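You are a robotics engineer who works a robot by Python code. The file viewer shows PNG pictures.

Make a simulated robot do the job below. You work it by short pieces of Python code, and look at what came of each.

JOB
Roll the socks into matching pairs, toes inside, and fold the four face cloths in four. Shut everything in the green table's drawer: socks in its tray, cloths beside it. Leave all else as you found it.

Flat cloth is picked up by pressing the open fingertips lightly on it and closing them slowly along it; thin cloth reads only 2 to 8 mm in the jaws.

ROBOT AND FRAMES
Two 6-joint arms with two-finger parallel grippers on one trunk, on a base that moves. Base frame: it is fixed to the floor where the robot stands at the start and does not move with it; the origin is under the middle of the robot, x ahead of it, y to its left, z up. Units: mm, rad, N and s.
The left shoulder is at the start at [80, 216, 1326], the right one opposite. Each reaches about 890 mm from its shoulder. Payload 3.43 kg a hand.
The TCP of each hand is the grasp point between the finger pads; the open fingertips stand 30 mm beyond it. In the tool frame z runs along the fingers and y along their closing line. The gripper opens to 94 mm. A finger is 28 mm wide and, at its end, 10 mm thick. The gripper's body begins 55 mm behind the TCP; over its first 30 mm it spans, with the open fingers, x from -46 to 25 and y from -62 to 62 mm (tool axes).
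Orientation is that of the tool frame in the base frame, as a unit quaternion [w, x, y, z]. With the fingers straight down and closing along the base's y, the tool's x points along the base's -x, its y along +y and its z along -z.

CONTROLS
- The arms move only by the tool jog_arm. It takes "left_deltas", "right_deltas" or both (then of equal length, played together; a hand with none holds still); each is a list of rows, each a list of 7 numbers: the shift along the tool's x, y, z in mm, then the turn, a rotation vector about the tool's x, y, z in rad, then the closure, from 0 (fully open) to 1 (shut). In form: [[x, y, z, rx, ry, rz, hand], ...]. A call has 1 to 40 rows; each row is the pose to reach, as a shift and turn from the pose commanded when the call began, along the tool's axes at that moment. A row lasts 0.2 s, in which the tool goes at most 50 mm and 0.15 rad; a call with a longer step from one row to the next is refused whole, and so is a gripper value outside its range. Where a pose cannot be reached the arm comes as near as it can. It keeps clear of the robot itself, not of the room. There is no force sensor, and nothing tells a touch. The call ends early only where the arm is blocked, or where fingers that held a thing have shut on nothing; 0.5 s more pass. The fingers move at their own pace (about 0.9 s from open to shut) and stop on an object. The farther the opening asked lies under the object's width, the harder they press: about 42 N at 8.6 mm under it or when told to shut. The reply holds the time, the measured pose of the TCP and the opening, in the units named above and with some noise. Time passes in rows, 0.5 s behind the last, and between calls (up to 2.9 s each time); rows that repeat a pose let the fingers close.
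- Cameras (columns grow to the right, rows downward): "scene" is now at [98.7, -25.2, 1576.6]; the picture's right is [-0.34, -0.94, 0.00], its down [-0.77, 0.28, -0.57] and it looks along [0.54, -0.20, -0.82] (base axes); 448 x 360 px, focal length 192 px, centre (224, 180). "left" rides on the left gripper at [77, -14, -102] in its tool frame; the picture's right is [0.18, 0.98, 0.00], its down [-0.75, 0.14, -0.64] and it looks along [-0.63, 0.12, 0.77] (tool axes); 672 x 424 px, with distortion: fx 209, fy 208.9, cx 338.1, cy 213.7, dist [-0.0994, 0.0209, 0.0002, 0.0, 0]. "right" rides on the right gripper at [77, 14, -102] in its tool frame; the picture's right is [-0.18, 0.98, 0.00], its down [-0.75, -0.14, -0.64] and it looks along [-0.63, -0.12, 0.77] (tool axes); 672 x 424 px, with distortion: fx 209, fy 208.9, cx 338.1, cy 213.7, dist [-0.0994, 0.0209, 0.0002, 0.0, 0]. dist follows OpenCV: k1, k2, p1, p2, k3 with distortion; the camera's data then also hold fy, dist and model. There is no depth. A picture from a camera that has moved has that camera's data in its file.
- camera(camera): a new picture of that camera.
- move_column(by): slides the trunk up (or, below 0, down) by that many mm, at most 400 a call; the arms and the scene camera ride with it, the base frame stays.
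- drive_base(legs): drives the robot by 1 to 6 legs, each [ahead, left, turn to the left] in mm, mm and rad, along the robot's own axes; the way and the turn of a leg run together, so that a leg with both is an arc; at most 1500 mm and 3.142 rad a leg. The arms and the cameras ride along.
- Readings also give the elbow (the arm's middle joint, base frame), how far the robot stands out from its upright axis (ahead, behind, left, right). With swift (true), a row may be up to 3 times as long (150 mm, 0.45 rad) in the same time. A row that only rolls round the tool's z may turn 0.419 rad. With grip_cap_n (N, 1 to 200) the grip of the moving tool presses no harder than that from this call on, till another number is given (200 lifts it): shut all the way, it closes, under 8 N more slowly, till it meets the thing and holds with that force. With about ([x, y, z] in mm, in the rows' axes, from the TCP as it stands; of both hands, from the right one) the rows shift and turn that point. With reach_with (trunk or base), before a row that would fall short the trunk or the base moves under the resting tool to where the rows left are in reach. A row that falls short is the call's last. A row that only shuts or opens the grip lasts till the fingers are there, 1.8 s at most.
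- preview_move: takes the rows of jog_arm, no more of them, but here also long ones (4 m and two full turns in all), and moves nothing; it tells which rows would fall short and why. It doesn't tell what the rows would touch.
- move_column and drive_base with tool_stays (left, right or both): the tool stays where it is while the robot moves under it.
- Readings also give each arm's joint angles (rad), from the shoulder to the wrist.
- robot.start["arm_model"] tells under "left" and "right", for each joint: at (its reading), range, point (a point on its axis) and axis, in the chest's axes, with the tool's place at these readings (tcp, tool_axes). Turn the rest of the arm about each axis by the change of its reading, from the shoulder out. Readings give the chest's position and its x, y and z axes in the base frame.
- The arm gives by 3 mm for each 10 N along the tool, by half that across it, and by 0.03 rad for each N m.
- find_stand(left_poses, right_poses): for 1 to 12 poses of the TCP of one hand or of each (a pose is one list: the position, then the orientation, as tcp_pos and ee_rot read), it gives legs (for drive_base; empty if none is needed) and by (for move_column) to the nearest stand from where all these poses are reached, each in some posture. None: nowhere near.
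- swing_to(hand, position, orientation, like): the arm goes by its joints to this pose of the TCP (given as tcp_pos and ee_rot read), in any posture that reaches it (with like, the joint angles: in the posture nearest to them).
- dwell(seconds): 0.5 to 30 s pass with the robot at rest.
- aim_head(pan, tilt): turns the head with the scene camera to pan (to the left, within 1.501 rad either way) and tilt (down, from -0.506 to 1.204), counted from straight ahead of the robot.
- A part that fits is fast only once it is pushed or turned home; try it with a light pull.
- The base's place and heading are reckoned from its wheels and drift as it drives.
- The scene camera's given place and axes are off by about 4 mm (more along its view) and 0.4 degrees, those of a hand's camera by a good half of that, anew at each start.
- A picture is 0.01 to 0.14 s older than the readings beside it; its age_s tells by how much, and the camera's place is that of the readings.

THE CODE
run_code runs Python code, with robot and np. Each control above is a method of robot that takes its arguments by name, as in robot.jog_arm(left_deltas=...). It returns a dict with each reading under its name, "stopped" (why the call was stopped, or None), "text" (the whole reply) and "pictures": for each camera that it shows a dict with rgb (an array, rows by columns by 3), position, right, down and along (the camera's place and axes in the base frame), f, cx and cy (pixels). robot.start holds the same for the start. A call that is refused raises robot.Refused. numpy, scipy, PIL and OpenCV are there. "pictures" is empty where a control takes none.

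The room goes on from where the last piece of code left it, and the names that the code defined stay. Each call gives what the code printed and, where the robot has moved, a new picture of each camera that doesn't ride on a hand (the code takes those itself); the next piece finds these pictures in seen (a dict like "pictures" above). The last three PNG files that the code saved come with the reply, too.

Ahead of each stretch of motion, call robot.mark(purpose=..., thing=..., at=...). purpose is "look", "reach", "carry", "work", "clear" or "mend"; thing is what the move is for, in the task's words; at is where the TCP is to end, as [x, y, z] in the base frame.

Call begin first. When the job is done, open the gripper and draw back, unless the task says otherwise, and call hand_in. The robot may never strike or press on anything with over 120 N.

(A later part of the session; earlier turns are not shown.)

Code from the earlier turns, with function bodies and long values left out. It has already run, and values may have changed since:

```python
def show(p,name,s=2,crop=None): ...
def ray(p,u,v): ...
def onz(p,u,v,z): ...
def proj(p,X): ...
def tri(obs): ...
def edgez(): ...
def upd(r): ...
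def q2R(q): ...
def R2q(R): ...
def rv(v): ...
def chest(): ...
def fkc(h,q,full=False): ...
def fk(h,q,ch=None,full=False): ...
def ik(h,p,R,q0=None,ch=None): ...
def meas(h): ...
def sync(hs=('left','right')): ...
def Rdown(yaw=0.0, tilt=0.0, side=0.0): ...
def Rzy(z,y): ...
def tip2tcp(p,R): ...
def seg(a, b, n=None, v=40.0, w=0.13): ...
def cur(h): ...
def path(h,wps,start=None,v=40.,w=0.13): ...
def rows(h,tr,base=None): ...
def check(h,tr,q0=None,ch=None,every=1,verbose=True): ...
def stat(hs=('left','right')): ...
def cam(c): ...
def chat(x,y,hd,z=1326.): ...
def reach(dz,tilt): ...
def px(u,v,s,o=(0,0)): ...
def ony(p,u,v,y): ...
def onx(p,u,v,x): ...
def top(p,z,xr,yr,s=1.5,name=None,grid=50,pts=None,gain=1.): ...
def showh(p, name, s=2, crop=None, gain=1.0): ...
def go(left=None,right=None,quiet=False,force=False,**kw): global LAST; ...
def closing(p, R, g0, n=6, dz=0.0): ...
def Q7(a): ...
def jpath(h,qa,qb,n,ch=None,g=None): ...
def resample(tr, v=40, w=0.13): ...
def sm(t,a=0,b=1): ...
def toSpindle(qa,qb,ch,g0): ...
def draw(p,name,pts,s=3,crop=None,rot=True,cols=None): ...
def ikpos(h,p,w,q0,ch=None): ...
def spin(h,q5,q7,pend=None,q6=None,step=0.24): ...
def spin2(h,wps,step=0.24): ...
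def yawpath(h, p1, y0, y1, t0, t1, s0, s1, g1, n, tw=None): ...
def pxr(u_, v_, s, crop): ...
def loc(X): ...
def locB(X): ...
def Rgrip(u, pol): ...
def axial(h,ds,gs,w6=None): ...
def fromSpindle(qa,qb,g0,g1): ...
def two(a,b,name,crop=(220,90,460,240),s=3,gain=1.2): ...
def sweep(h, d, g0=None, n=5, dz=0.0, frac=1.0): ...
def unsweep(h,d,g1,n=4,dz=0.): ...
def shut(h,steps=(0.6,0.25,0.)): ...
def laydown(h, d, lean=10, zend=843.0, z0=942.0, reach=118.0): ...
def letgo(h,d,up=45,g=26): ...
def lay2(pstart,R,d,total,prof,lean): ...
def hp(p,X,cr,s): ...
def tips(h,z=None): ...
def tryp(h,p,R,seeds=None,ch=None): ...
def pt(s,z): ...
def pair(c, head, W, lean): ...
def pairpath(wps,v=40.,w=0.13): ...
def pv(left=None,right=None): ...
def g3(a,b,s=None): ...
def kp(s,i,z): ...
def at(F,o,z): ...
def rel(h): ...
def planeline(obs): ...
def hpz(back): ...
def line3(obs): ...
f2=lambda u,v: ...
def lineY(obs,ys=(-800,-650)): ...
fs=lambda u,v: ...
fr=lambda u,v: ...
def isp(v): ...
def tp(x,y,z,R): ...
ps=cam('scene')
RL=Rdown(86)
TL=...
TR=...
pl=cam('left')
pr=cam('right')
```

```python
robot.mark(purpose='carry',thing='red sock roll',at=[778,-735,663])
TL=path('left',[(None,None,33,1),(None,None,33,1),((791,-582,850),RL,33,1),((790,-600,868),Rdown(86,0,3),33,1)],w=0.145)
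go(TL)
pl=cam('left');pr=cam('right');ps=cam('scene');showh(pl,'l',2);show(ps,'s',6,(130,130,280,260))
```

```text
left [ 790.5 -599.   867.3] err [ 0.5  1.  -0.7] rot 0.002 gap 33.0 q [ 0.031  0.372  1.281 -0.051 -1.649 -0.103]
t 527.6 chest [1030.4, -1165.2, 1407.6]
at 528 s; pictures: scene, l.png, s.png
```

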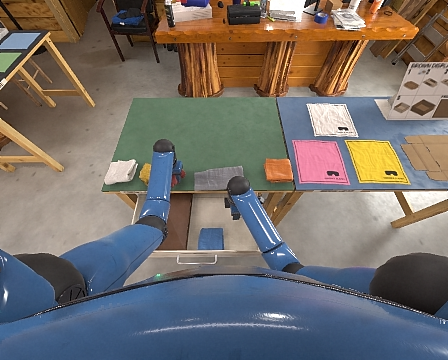

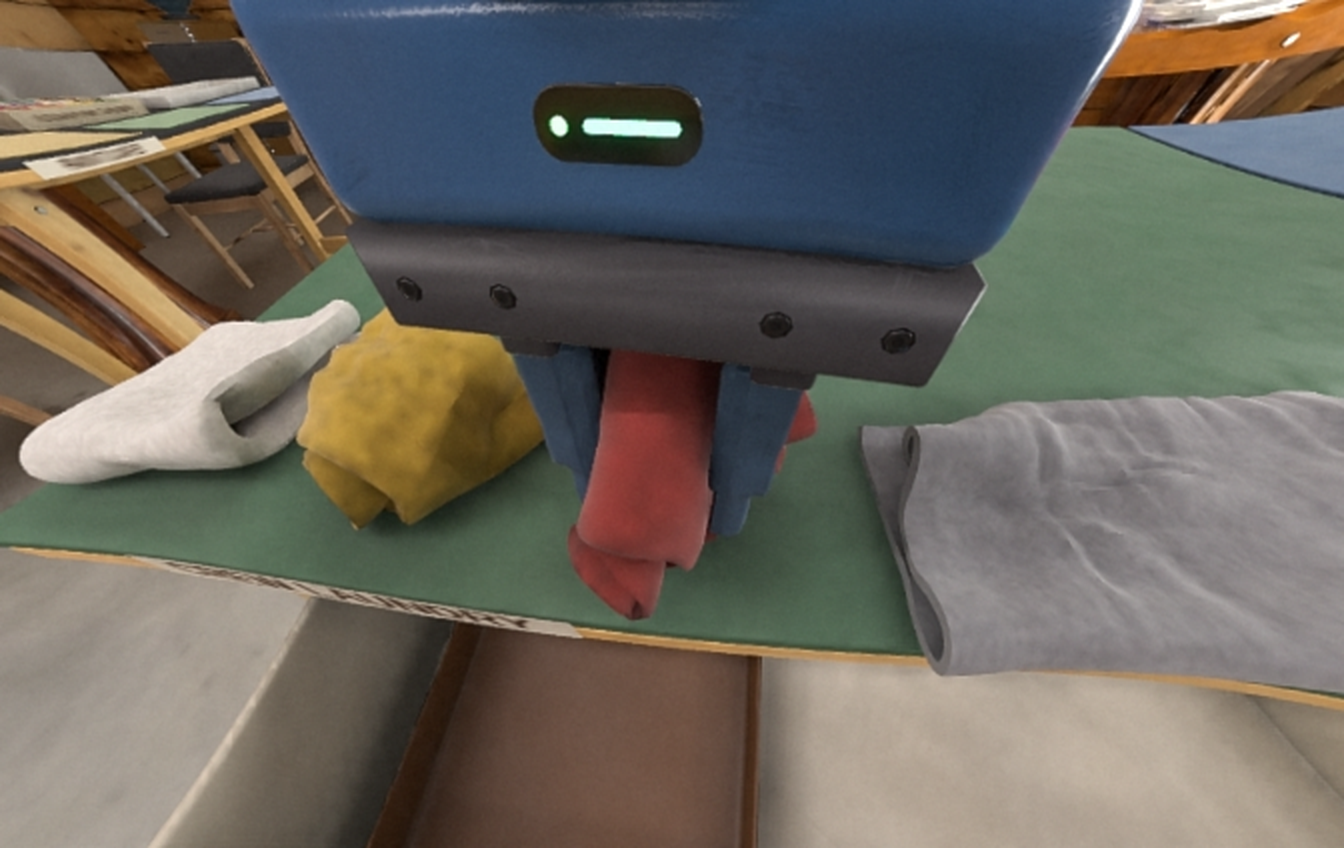

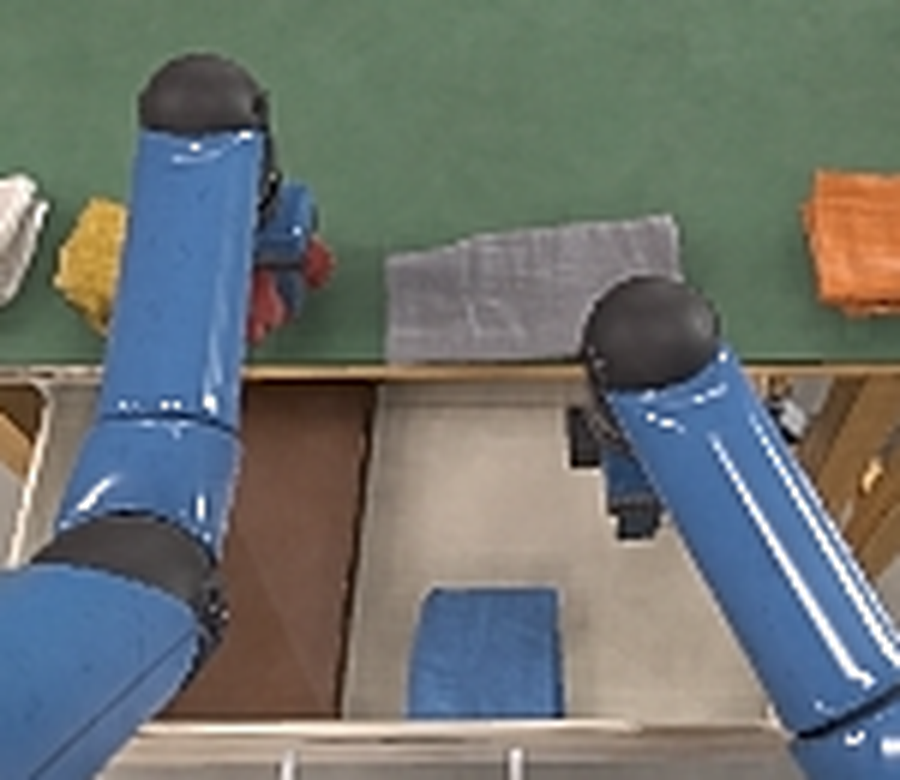

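```python
TL=path('left',[((786,-680,872),Rdown(87,0,6),33),((781,-738,840),Rdown(88,0,10),33),((777,-748,770),Rdown(88,0,14),33),((774,-742,700),Rdown(88,0,18),33),((773,-736,675),Rdown(88,0,20),33,1),((773,-735,663),Rdown(88,0,20),33,1)],w=0.145)
TR=path('right',[((1045,-695,895),Rdown(140),52),((1004,-620,905),Rdown(96),52)],w=0.145)
print(len(TL),len(TR));check('left',TL);check('right',TR);t=pv(TL,TR);print(t)
if 'every row is in reach' in t:
    go(TL,TR)
    pl=cam('left');pr=cam('right');showh(pl,'l',2);showh(pr,'r',2)
```

```text
11 12
left n 11 maxerr 0.0 at 9 min [-0.08 -0.04  0.82 -0.4  -1.75 -0.1 ] max [ 0.03  0.29  1.71 -0.07 -1.06  0.26] end [-0.08  0.18  0.82 -0.4  -1.06  0.26] maxstep 0.20
right n 12 maxerr 0.0 at 11 min [-0.49  0.06  1.2  -0.   -1.8  -1.04] max [-0.48  0.5   1.72 -0.   -1.7   0.37] end [-0.48  0.5   1.2  -0.   -1.7   0.37] maxstep 0.13
every row is in reach
left [ 773.5 -734.2  662.4] err [ 0.5  0.8 -0.6] rot 0.005 gap 33.0 q [-0.077  0.182  0.82  -0.398 -1.054  0.253]
right [1004.8 -620.2  904.7] err [ 0.8 -0.2 -0.3] rot 0.001 gap 52.8 q [-0.482  0.497  1.201  0.    -1.696  0.375]
t 530.7 chest [1030.3, -1165.5, 1407.6]
at 531 s; pictures: scene, l.png, r.png
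```

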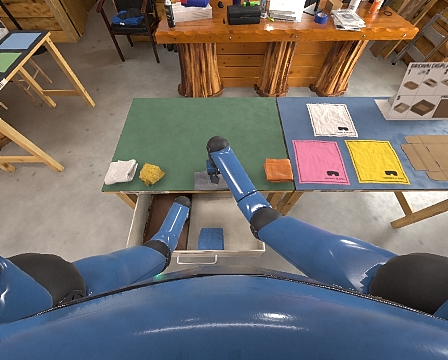

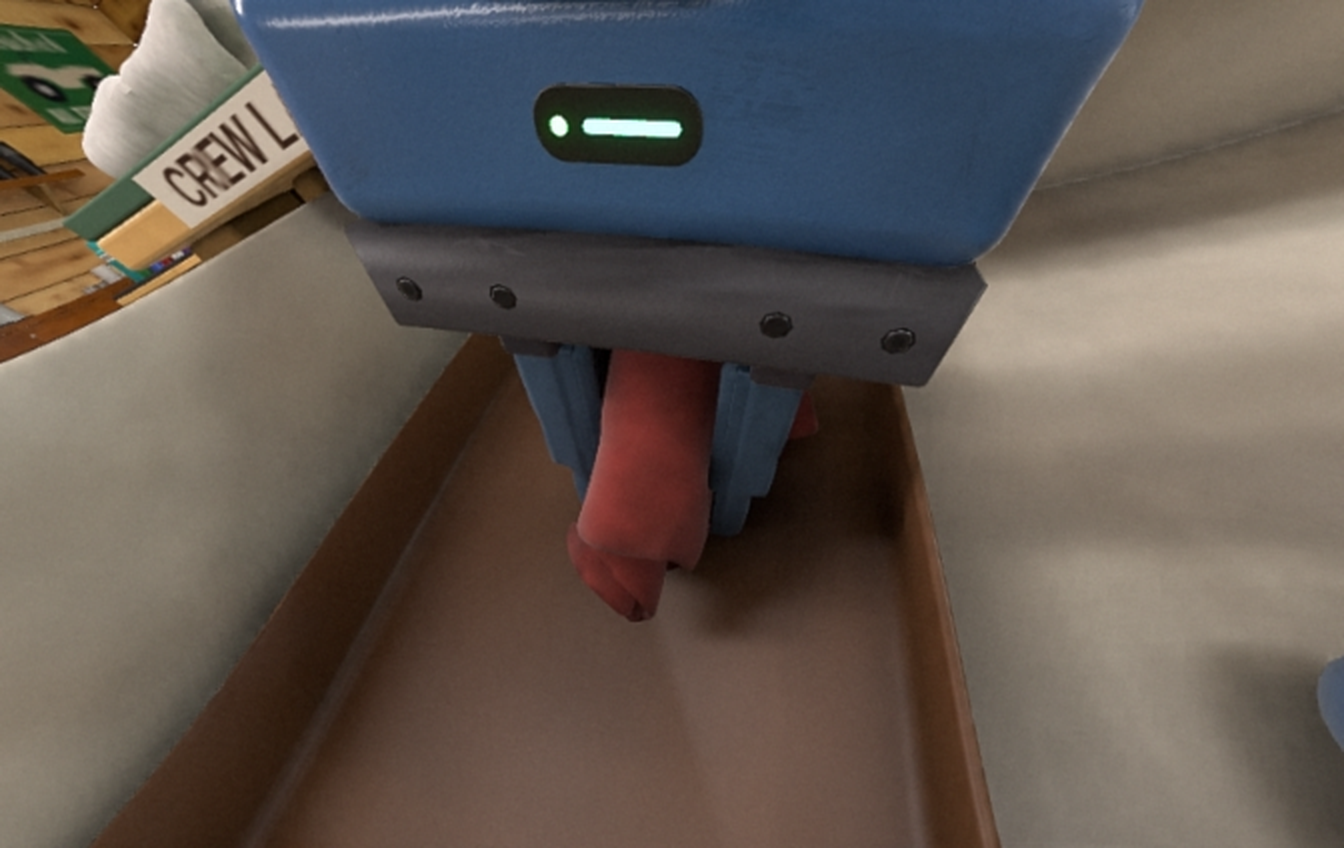

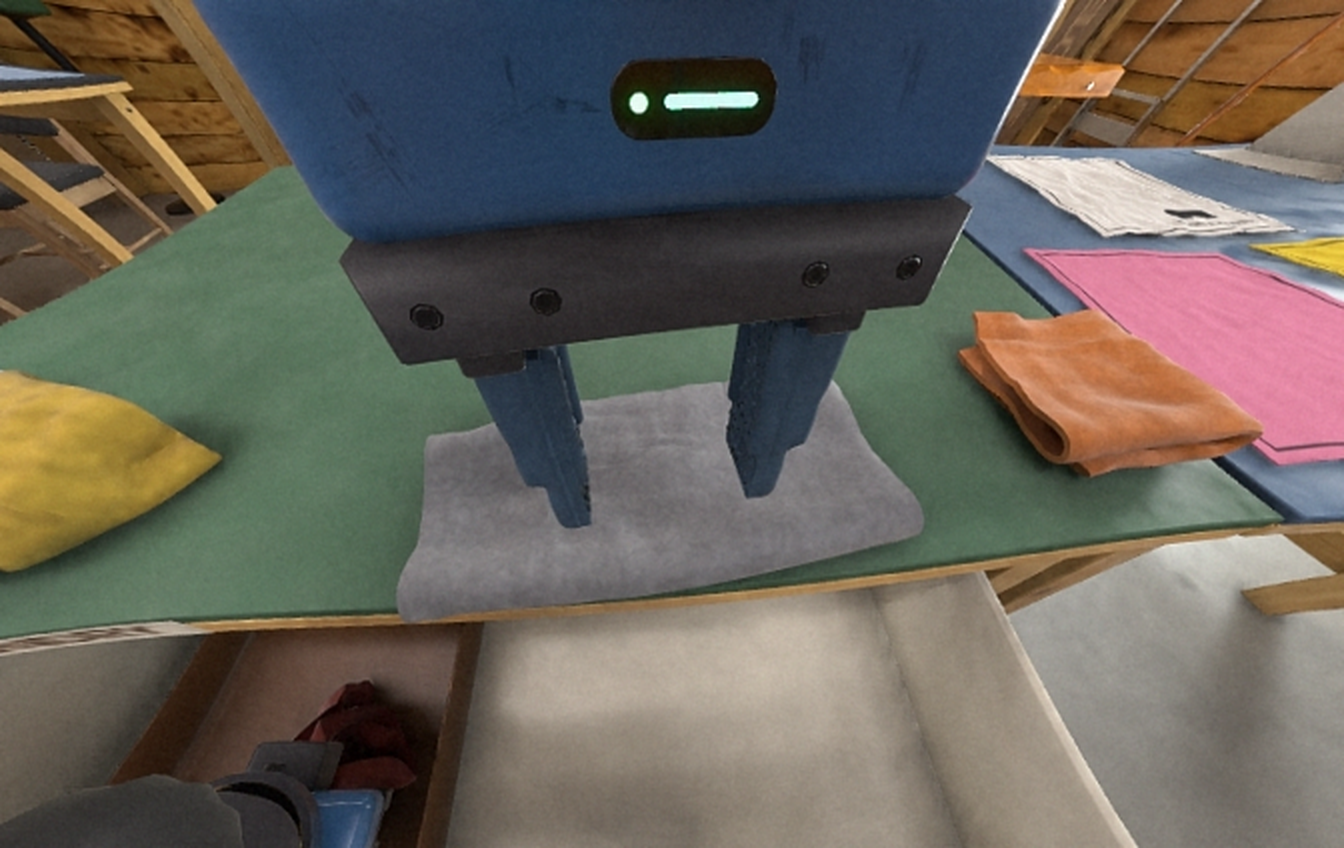

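```python
R20=Rdown(88,0,20)
robot.mark(purpose='clear',thing='red sock roll',at=[775,-735,668])
TL=path('left',[((773,-735,660),R20,44,1),((774,-735,662),R20,58,1),((775,-735,665),R20,72,1),((776,-735,668),R20,86,1)],w=0.145)
go(TL)
pl=cam('left');pr=cam('right');showh(pl,'l',2,gain=1.5);showh(pr,'r',6,(400,0,600,130),gain=2)
```

```text
left [ 776.3 -734.   667.5] err [ 0.3  1.  -0.5] rot 0.002 gap 85.8 q [-0.087  0.171  0.853 -0.398 -1.08   0.257]
t 531.8 chest [1030.4, -1165.7, 1407.6]
at 532 s; pictures: scene, l.png, r.png
```

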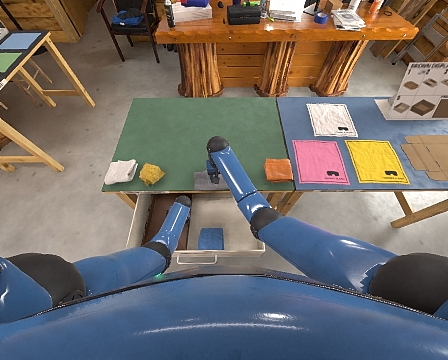

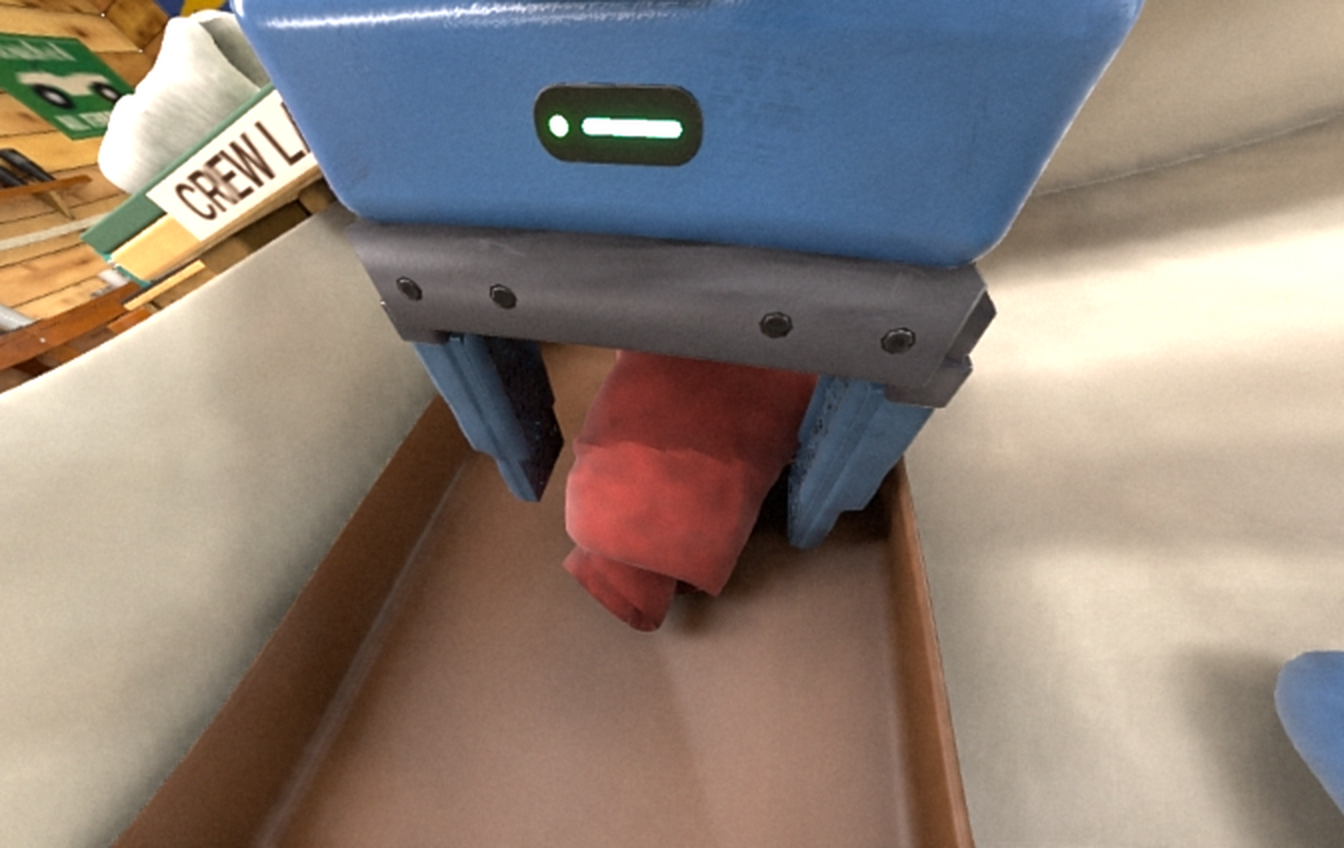

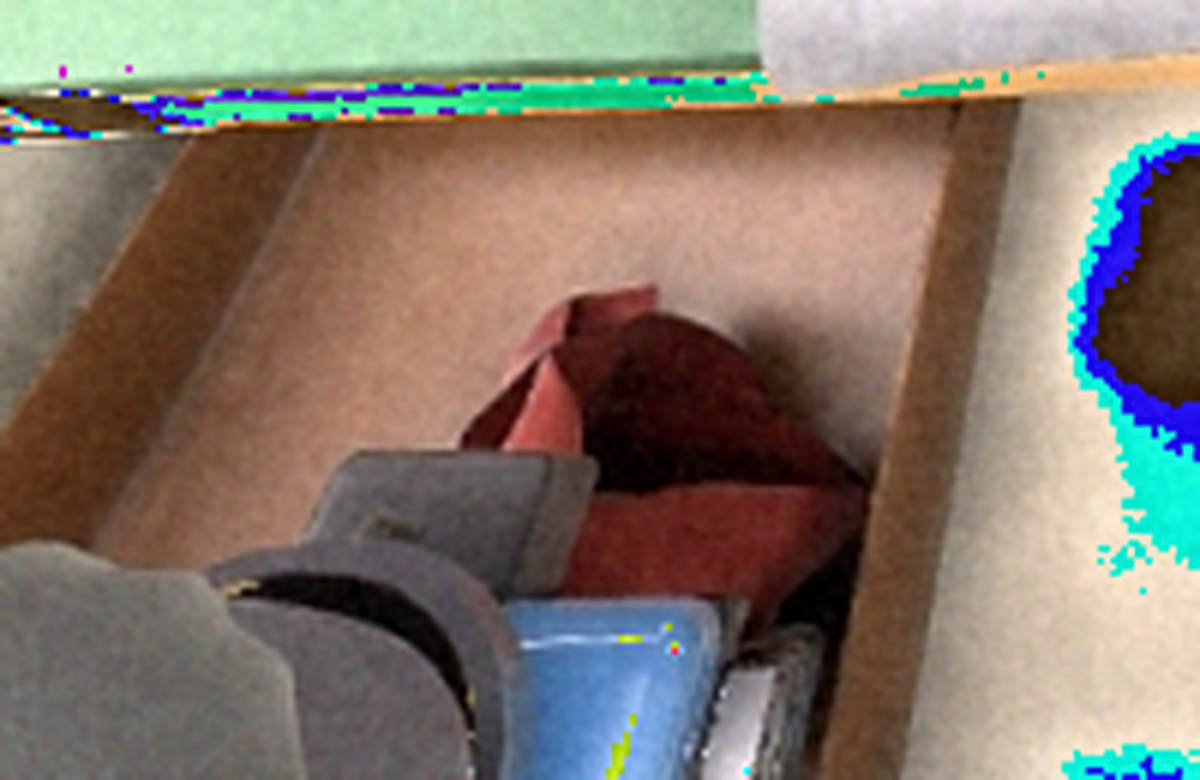

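```python
TL=path('left',[((779,-753,680),R20,88,1),((786,-766,712),Rdown(88,0,18),90,1),((786,-768,755),Rdown(88,0,14),92,1)],w=0.145)
go(TL,quiet=True)
pl=cam('left');pr=cam('right');showh(pl,'l',2,gain=1.5);showh(pr,'r',6,(400,0,600,130),gain=2.)
```

```text
at 533 s; pictures: scene, l.png, r.png
```

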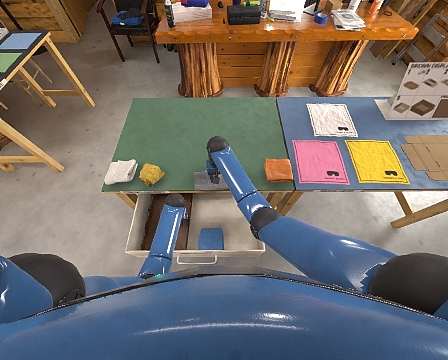

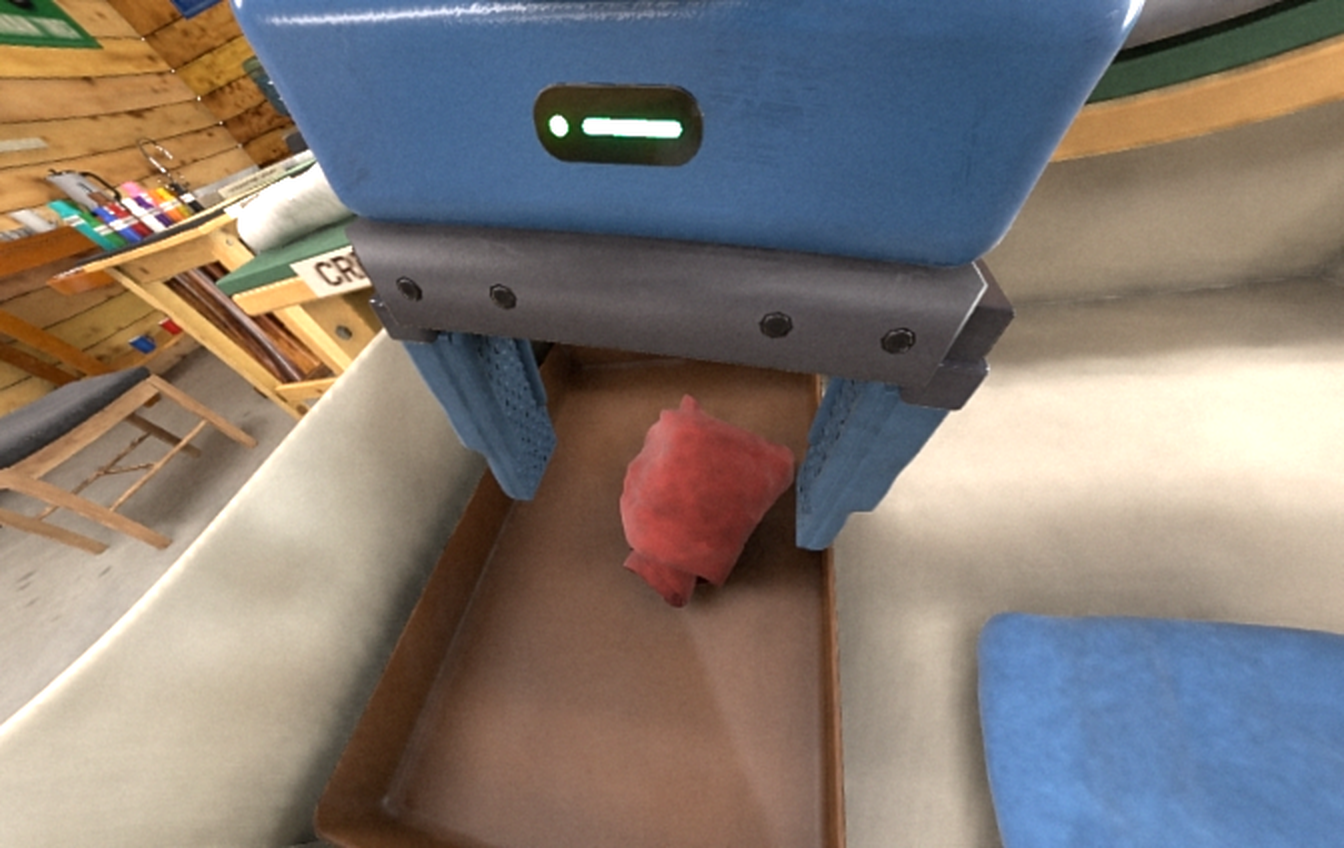

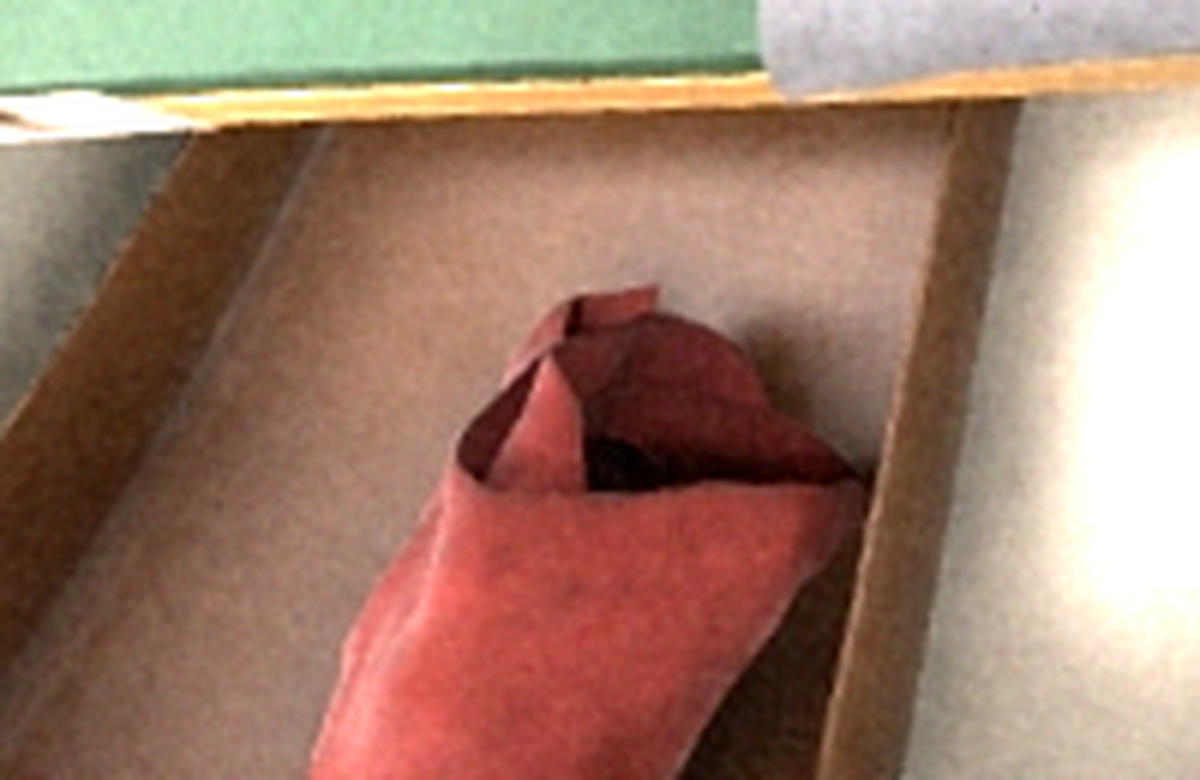

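```python
robot.mark(purpose='reach',thing='yellow sock roll',at=[660,-585,836])
TL=path('left',[((765,-755,830),Rdown(86,0,8),94),((715,-690,895),Rdown(83,0,3),94),((660,-600,915),Rdown(80),94)],w=0.145)
t=pv(TL);print(len(TL),t)
if 'every row is in reach' in t:
    go(TL)
    pl=cam('left');pr=cam('right');showh(pl,'l',2)
    top(pl,835,(540,780),(-680,-460),4,'tl')
    top(pr,810,(840,1180),(-700,-440),3,'tr')
```

```text
8 every row is in reach
left [ 660.2 -599.   914.2] err [ 0.2  1.  -0.8] rot 0.003 gap 91.8 q [ 0.311  0.449  1.311 -0.002 -1.758 -0.482]
t 535.1 chest [1030.1, -1164.8, 1407.5]
at 535 s; pictures: scene, l.png, tl.png, tr.png
```

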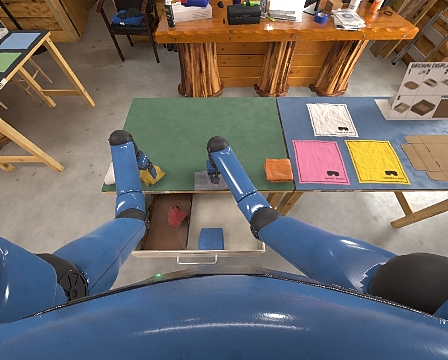

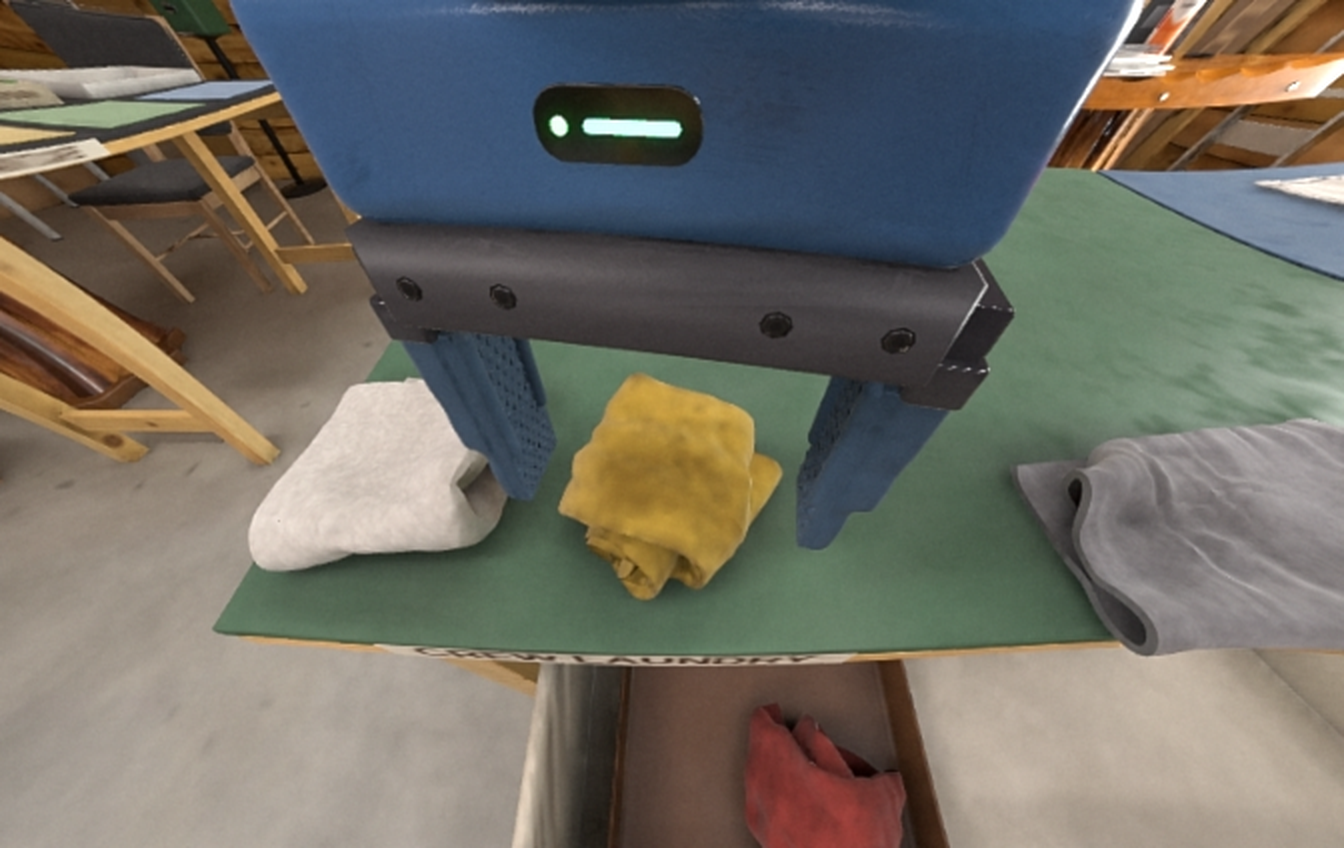

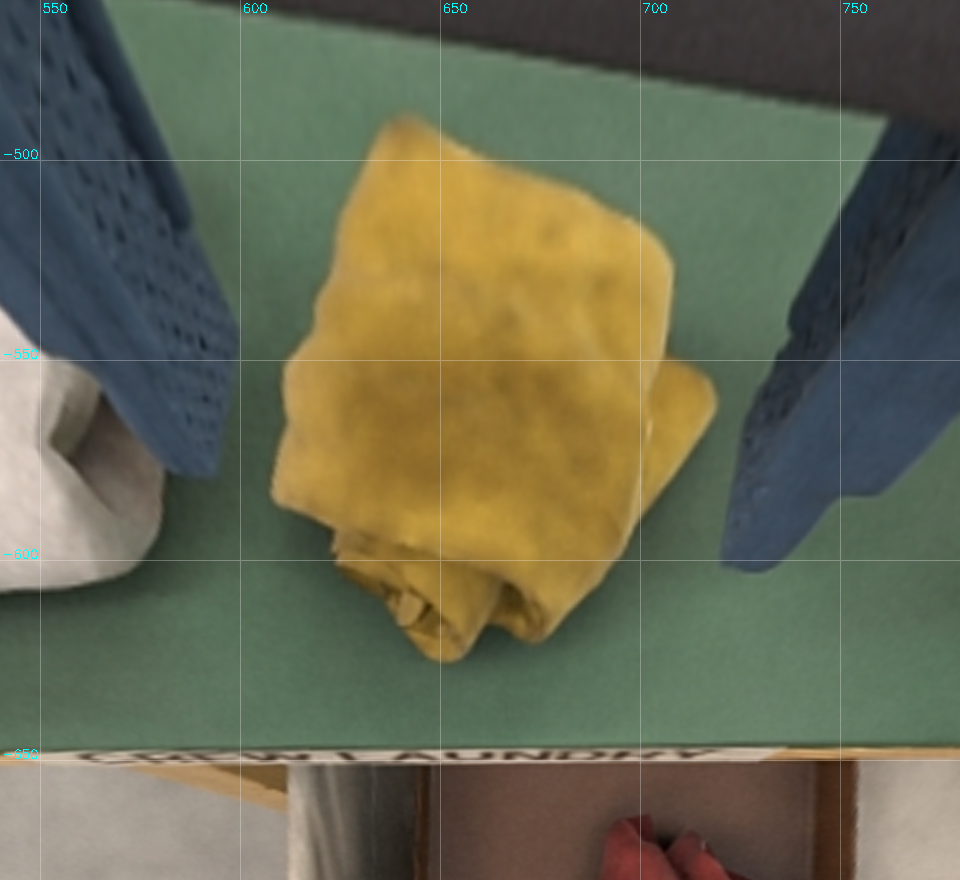

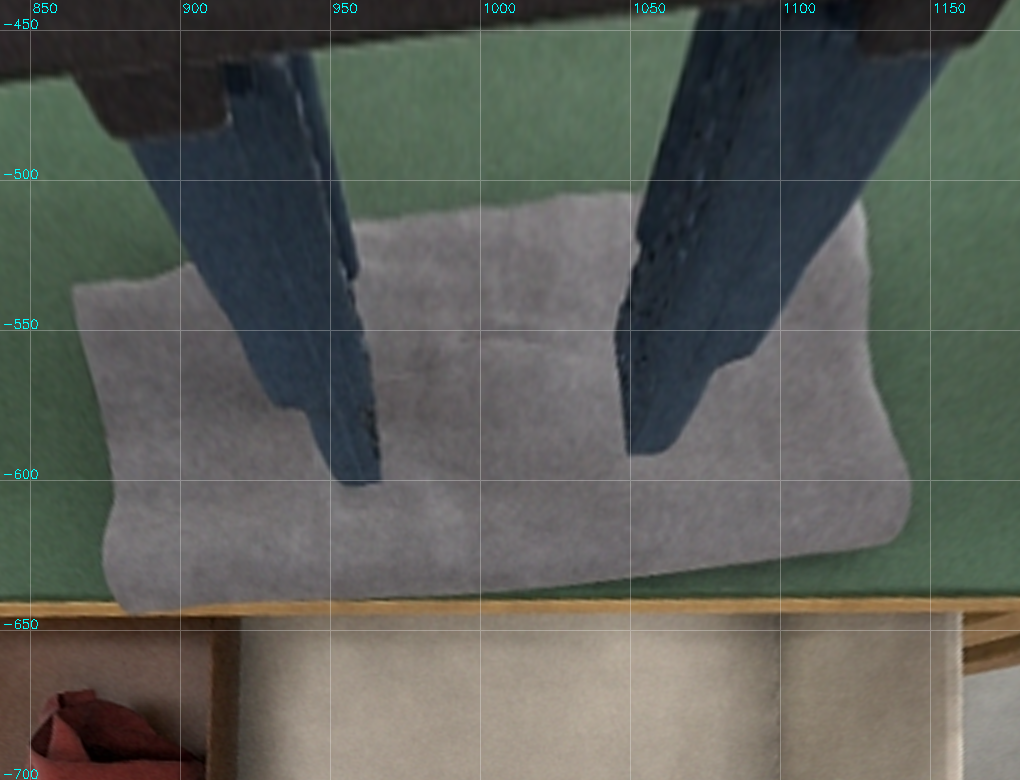

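```python
RL=Rdown(74)
TL=path('left',[((656,-577,884),RL,94,1),((656,-572,858),RL,94,1),((657,-572,836),RL,94,1),(None,None,94,1),(None,None,76,1),(None,None,56,1),(None,None,38,1),(None,None,38,2)],w=0.145)
go(TL)
pl=cam('left');showh(pl,'l',2)
```

```text
left [ 657.6 -571.2  836.2] err [0.6 0.8 0.2] rot 0.003 gap 37.8 q [ 0.3    0.576  0.85   0.    -1.424 -0.578]
t 543.2 chest [1030.5, -1165.7, 1407.6]
at 543 s; pictures: scene, l.png
```

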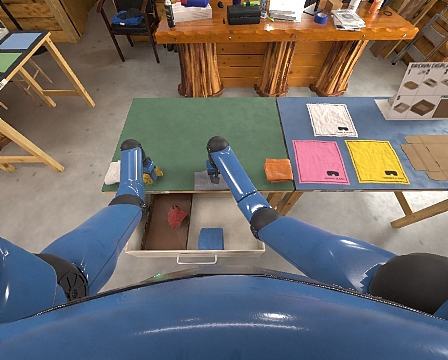

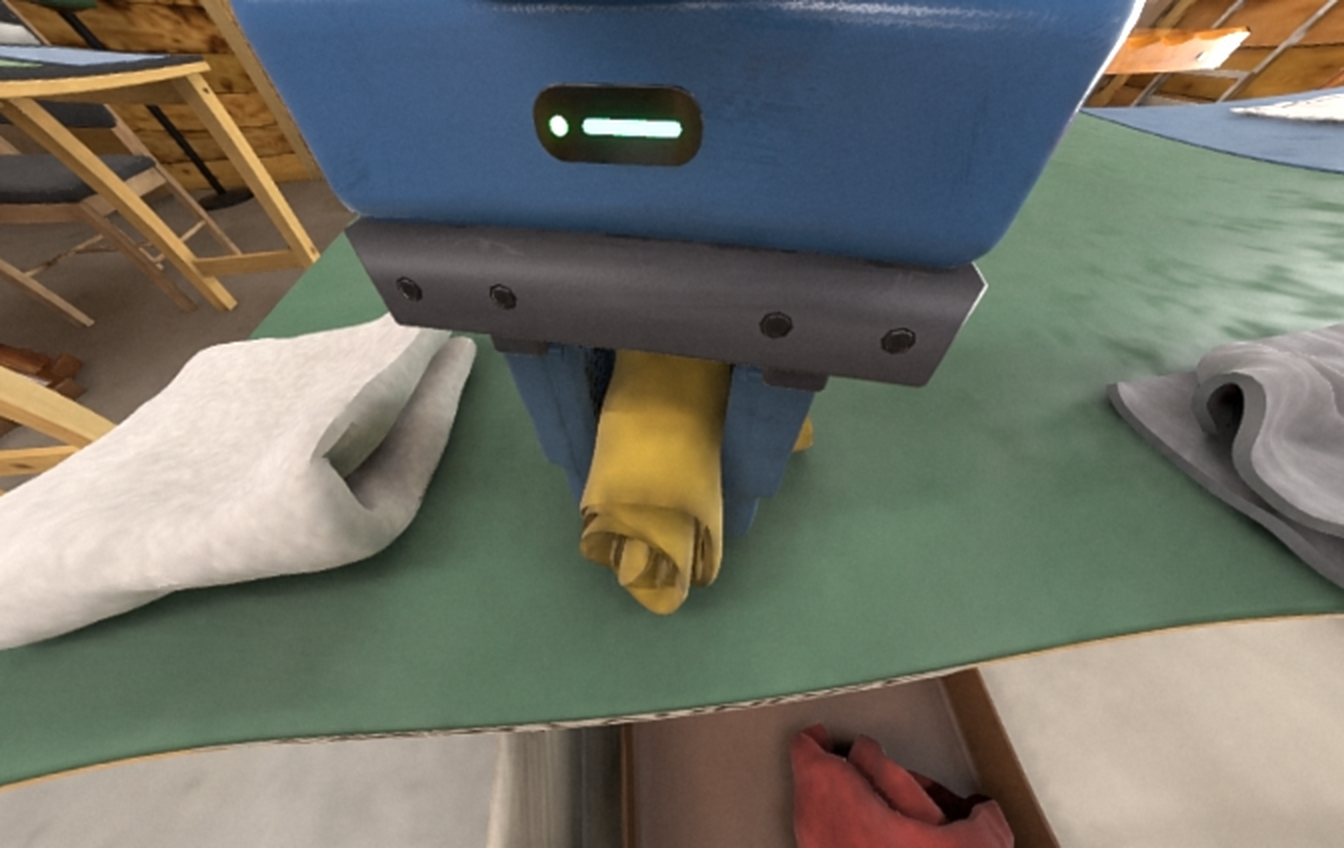

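```python
ps=cam('scene')
top(ps,650,(560,1250),(-960,-600),2,'ts')
TL=path('left',[((657,-574,842),RL,33,1),((658,-590,868),Rdown(76,0,2),33,1),((668,-680,875),Rdown(82,0,6),33),((680,-755,840),Rdown(87,0,10),33),((686,-782,770),Rdown(90,0,14),33),((688,-789,700),Rdown(90,0,18),33),((688,-790,675),Rdown(90,0,20),33,1),((688,-790,663),Rdown(90,0,20),33,1)],w=0.145)
print(len(TL));check('left',TL);print(pv(TL))
```

```text
14
left n 14 maxerr 0.0 at 1 min [ 0.19 -0.09  0.89 -0.41 -1.71 -0.58] max [ 0.31  0.56  1.72 -0.   -1.02  0.02] end [ 0.19  0.02  1.03 -0.41 -1.02  0.02] maxstep 0.23
every row is in reach
at 543 s; pictures: scene, ts.png
```

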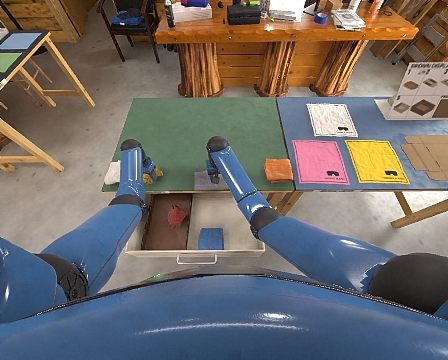

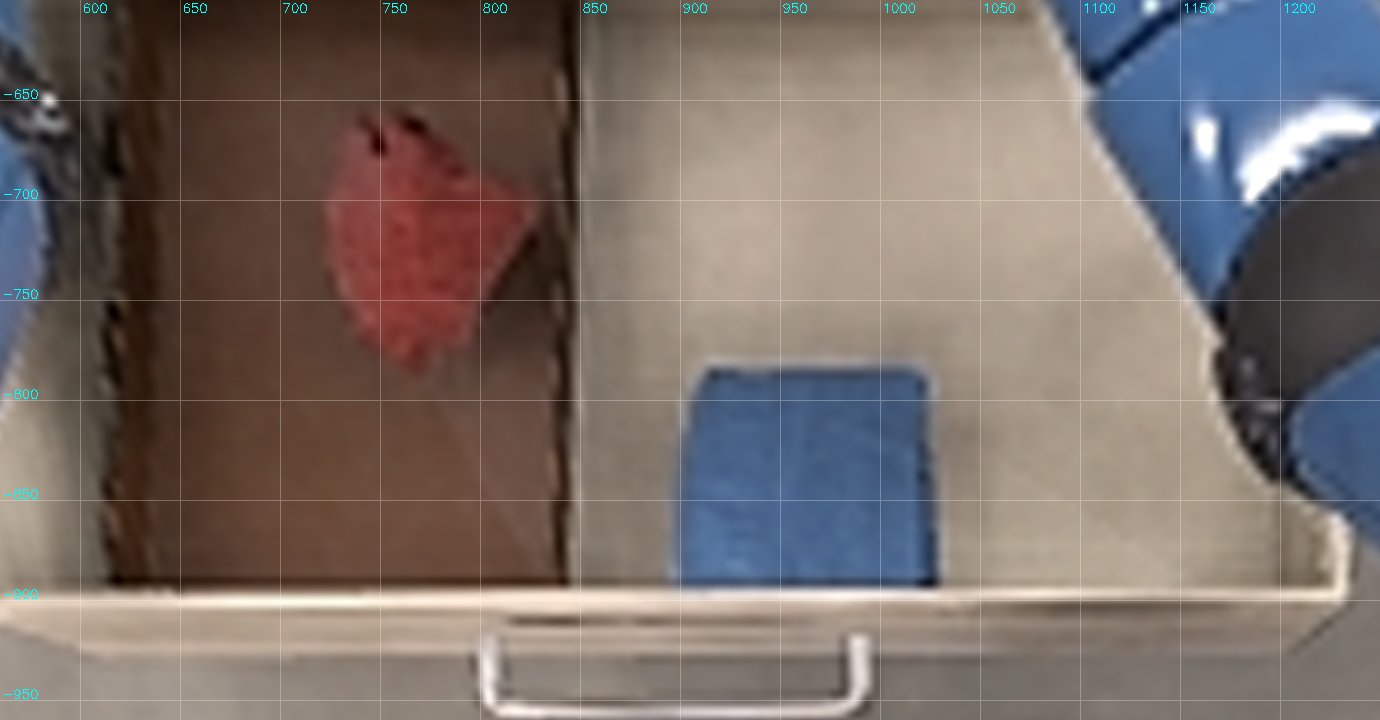

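```python
RY=Rdown(90,-10,20)
TL=path('left',[((657,-574,842),RL,33,1),((658,-590,868),Rdown(76,0,2),33,1),((668,-680,875),Rdown(82,-2,6),33),((680,-762,840),Rdown(87,-5,10),33),((686,-800,770),Rdown(90,-8,14),33),((688,-811,700),Rdown(90,-10,18),33),((688,-812,676),RY,33,1),((688,-812,664),RY,33,1)],w=0.145)
t=pv(TL);print(len(TL),t)
if 'every row is in reach' in t:
    robot.mark(purpose='carry',thing='yellow sock roll',at=[688,-812,664])
    go(TL)
    pl=cam('left');showh(pl,'l',2,gain=1.4)
```

```text
14 every row is in reach
left [ 688.7 -810.7  662.8] err [ 0.7  1.3 -1.2] rot 0.004 gap 33.0 q [ 0.187  0.068  0.96  -0.403 -1.173  0.031]
t 546.5 chest [1030.3, -1165.6, 1407.6]
at 547 s; pictures: scene, l.png
```

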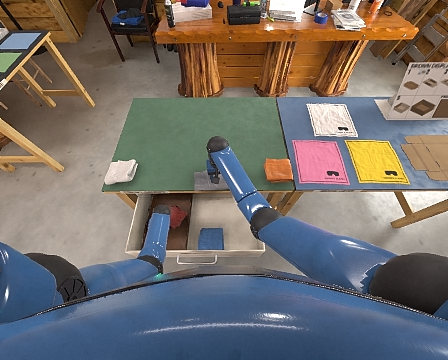

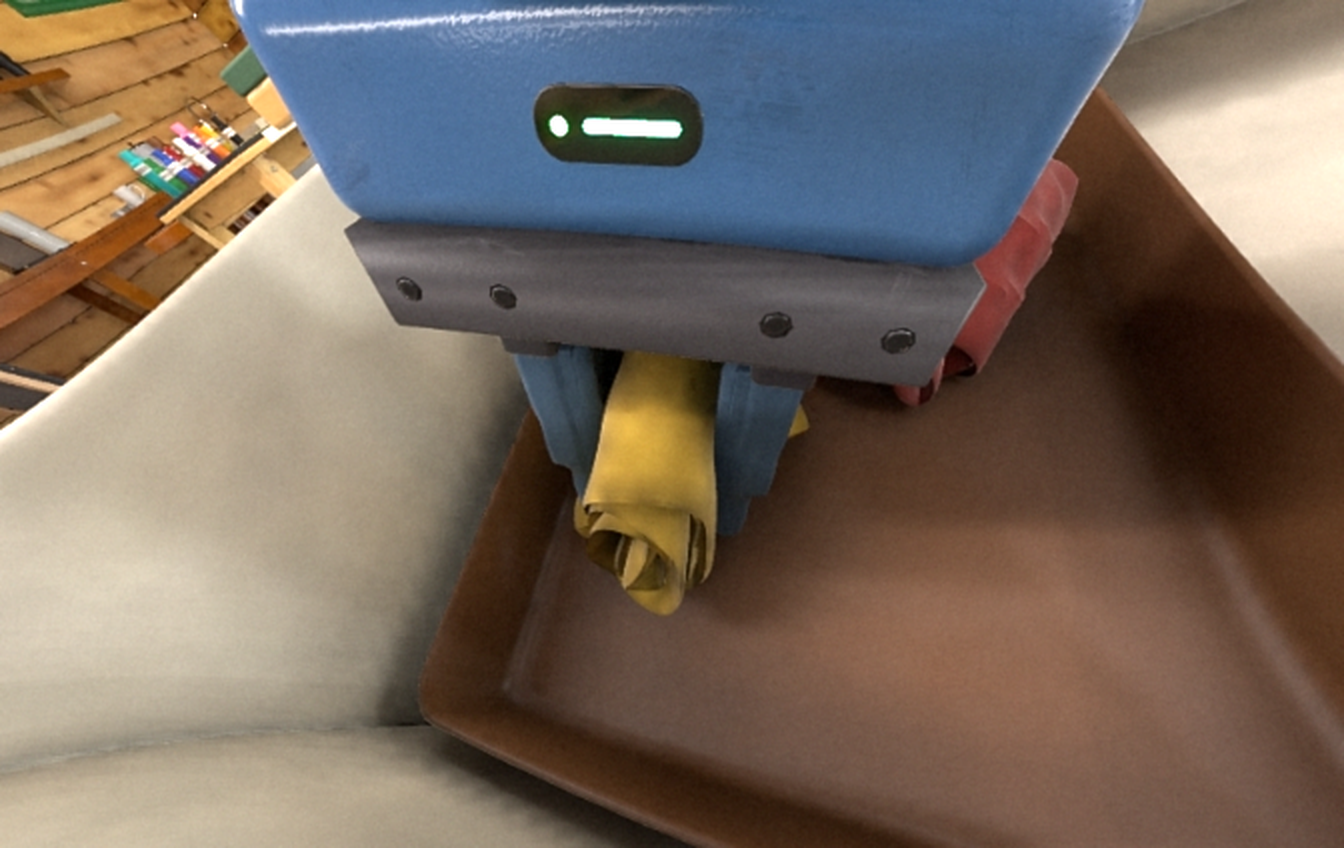

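```python
robot.mark(purpose='clear',thing='yellow sock roll',at=[708,-825,760])
TL=path('left',[((688,-812,661),RY,45,1),((690,-812,663),RY,59,1),((692,-812,666),RY,73,1),((695,-812,669),RY,88,1),((696,-813,671),RY,88,1),((701,-824,687),RY,88,1),((709,-828,718),Rdown(90,-9,18),88,1),((712,-815,760),Rdown(90,-7,14),88,1)],w=0.145)
t=pv(TL);print(len(TL),t)
if 'every row is in reach' in t:
    go(TL)
    pl=cam('left');showh(pl,'l',2,gain=1.4)
    ps=cam('scene');show(ps,'s',6,(100,140,300,270))
```

```text
8 every row is in reach
left [ 713.3 -814.4  759.8] err [ 1.3  0.6 -0.2] rot 0.004 gap 88.2 q [ 0.178 -0.124  1.539 -0.264 -1.497 -0.133]
t 548.8 chest [1030.3, -1165.1, 1407.6]
at 549 s; pictures: scene, l.png, s.png
```

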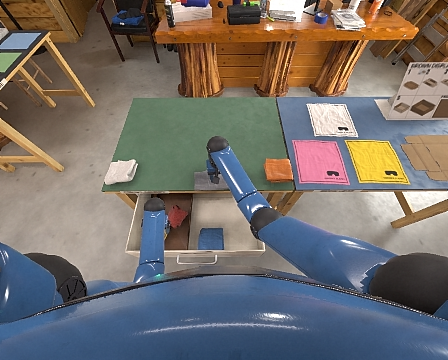

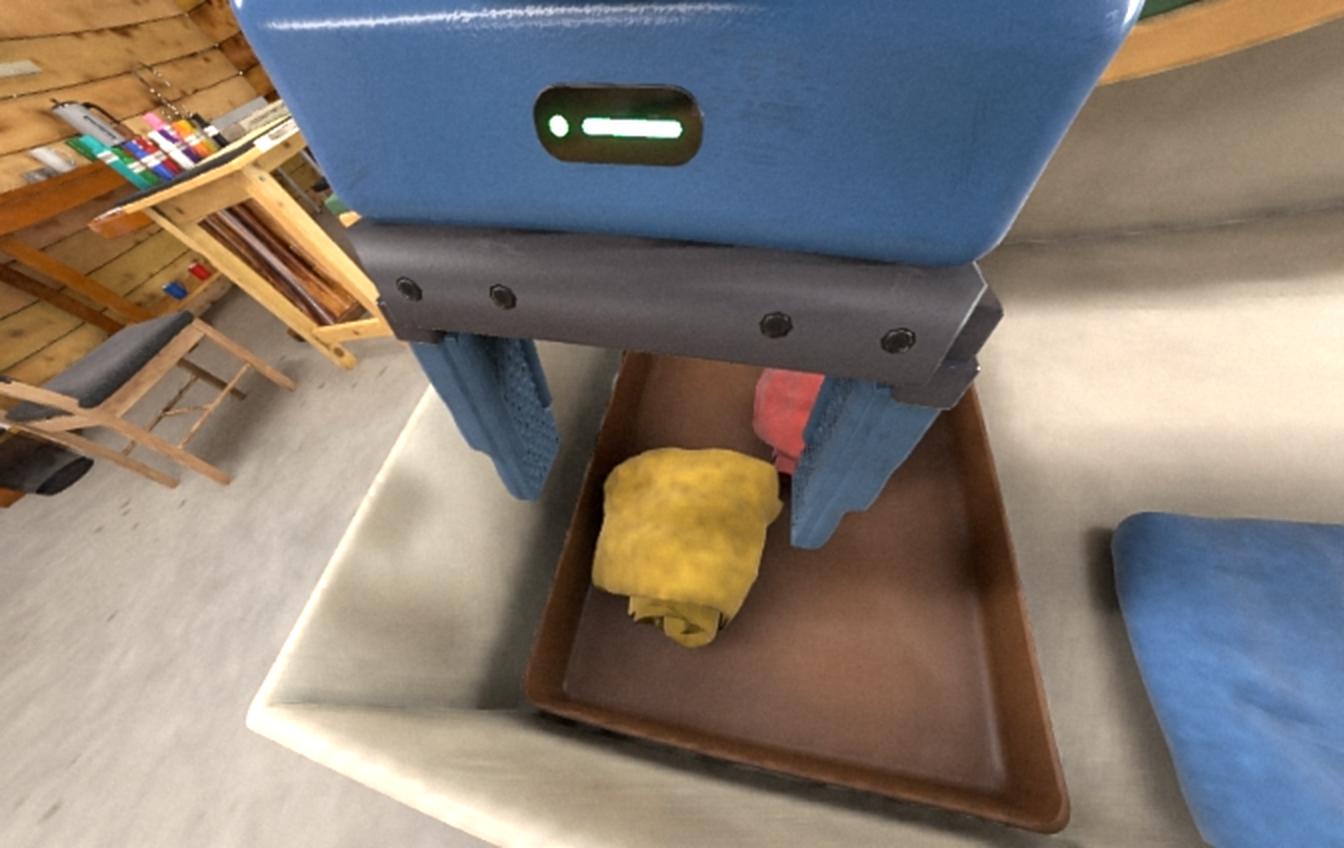

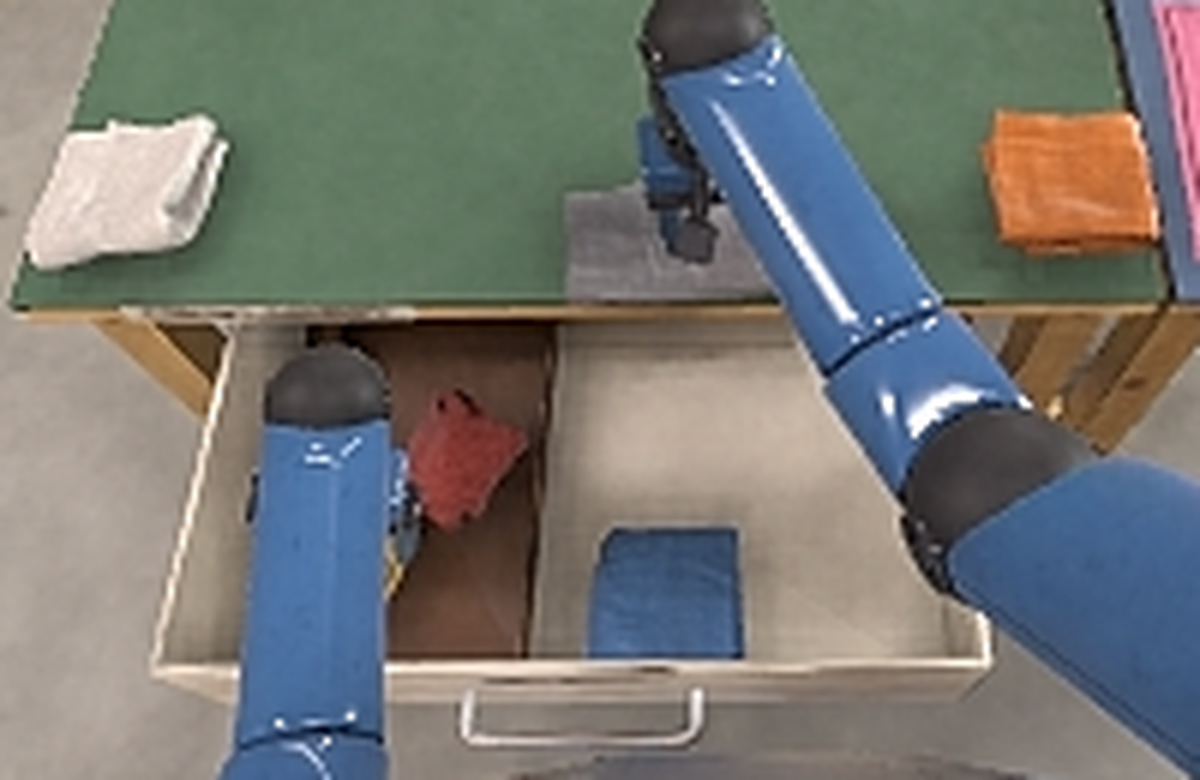

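```python
RG=Rdown(96)
TR=path('right',[((996,-585,870),RG,52,2),((994,-576,846),RG,52,1),((994,-576,837),RG,52,1),((994,-576,834),RG,52,1),(None,None,52,1),(None,None,26,1),(None,None,0,1),(None,None,0,1)],w=0.145)
TL=path('left',[((695,-790,820),Rdown(70,-3,7),82),((620,-735,885),Rdown(25),66)],w=0.145)
t=pv(TL,TR);print(len(TL),len(TR),t)
if 'every row is in reach' in t:
    robot.mark(purpose='reach',thing='grey face cloth',at=[994,-576,834])
    go(TL,TR)
    pl=cam('left');pr=cam('right');showh(pl,'l',2);showh(pr,'r',2)
```

```text
9 9 every row is in reach
left [ 620.1 -735.   884.1] err [ 0.1  0.  -0.9] rot 0.004 gap 65.1 q [ 0.511  0.129  1.672  0.002 -1.799 -1.641]
right [ 994.1 -574.5  837.1] err [0.1 1.5 3.1] rot 0.005 gap 9.9 q [-0.459  0.77   0.494  0.005 -1.262  0.353]
t 551.7 chest [1030.2, -1166.3, 1407.6]
at 552 s; pictures: scene, l.png, r.png
```

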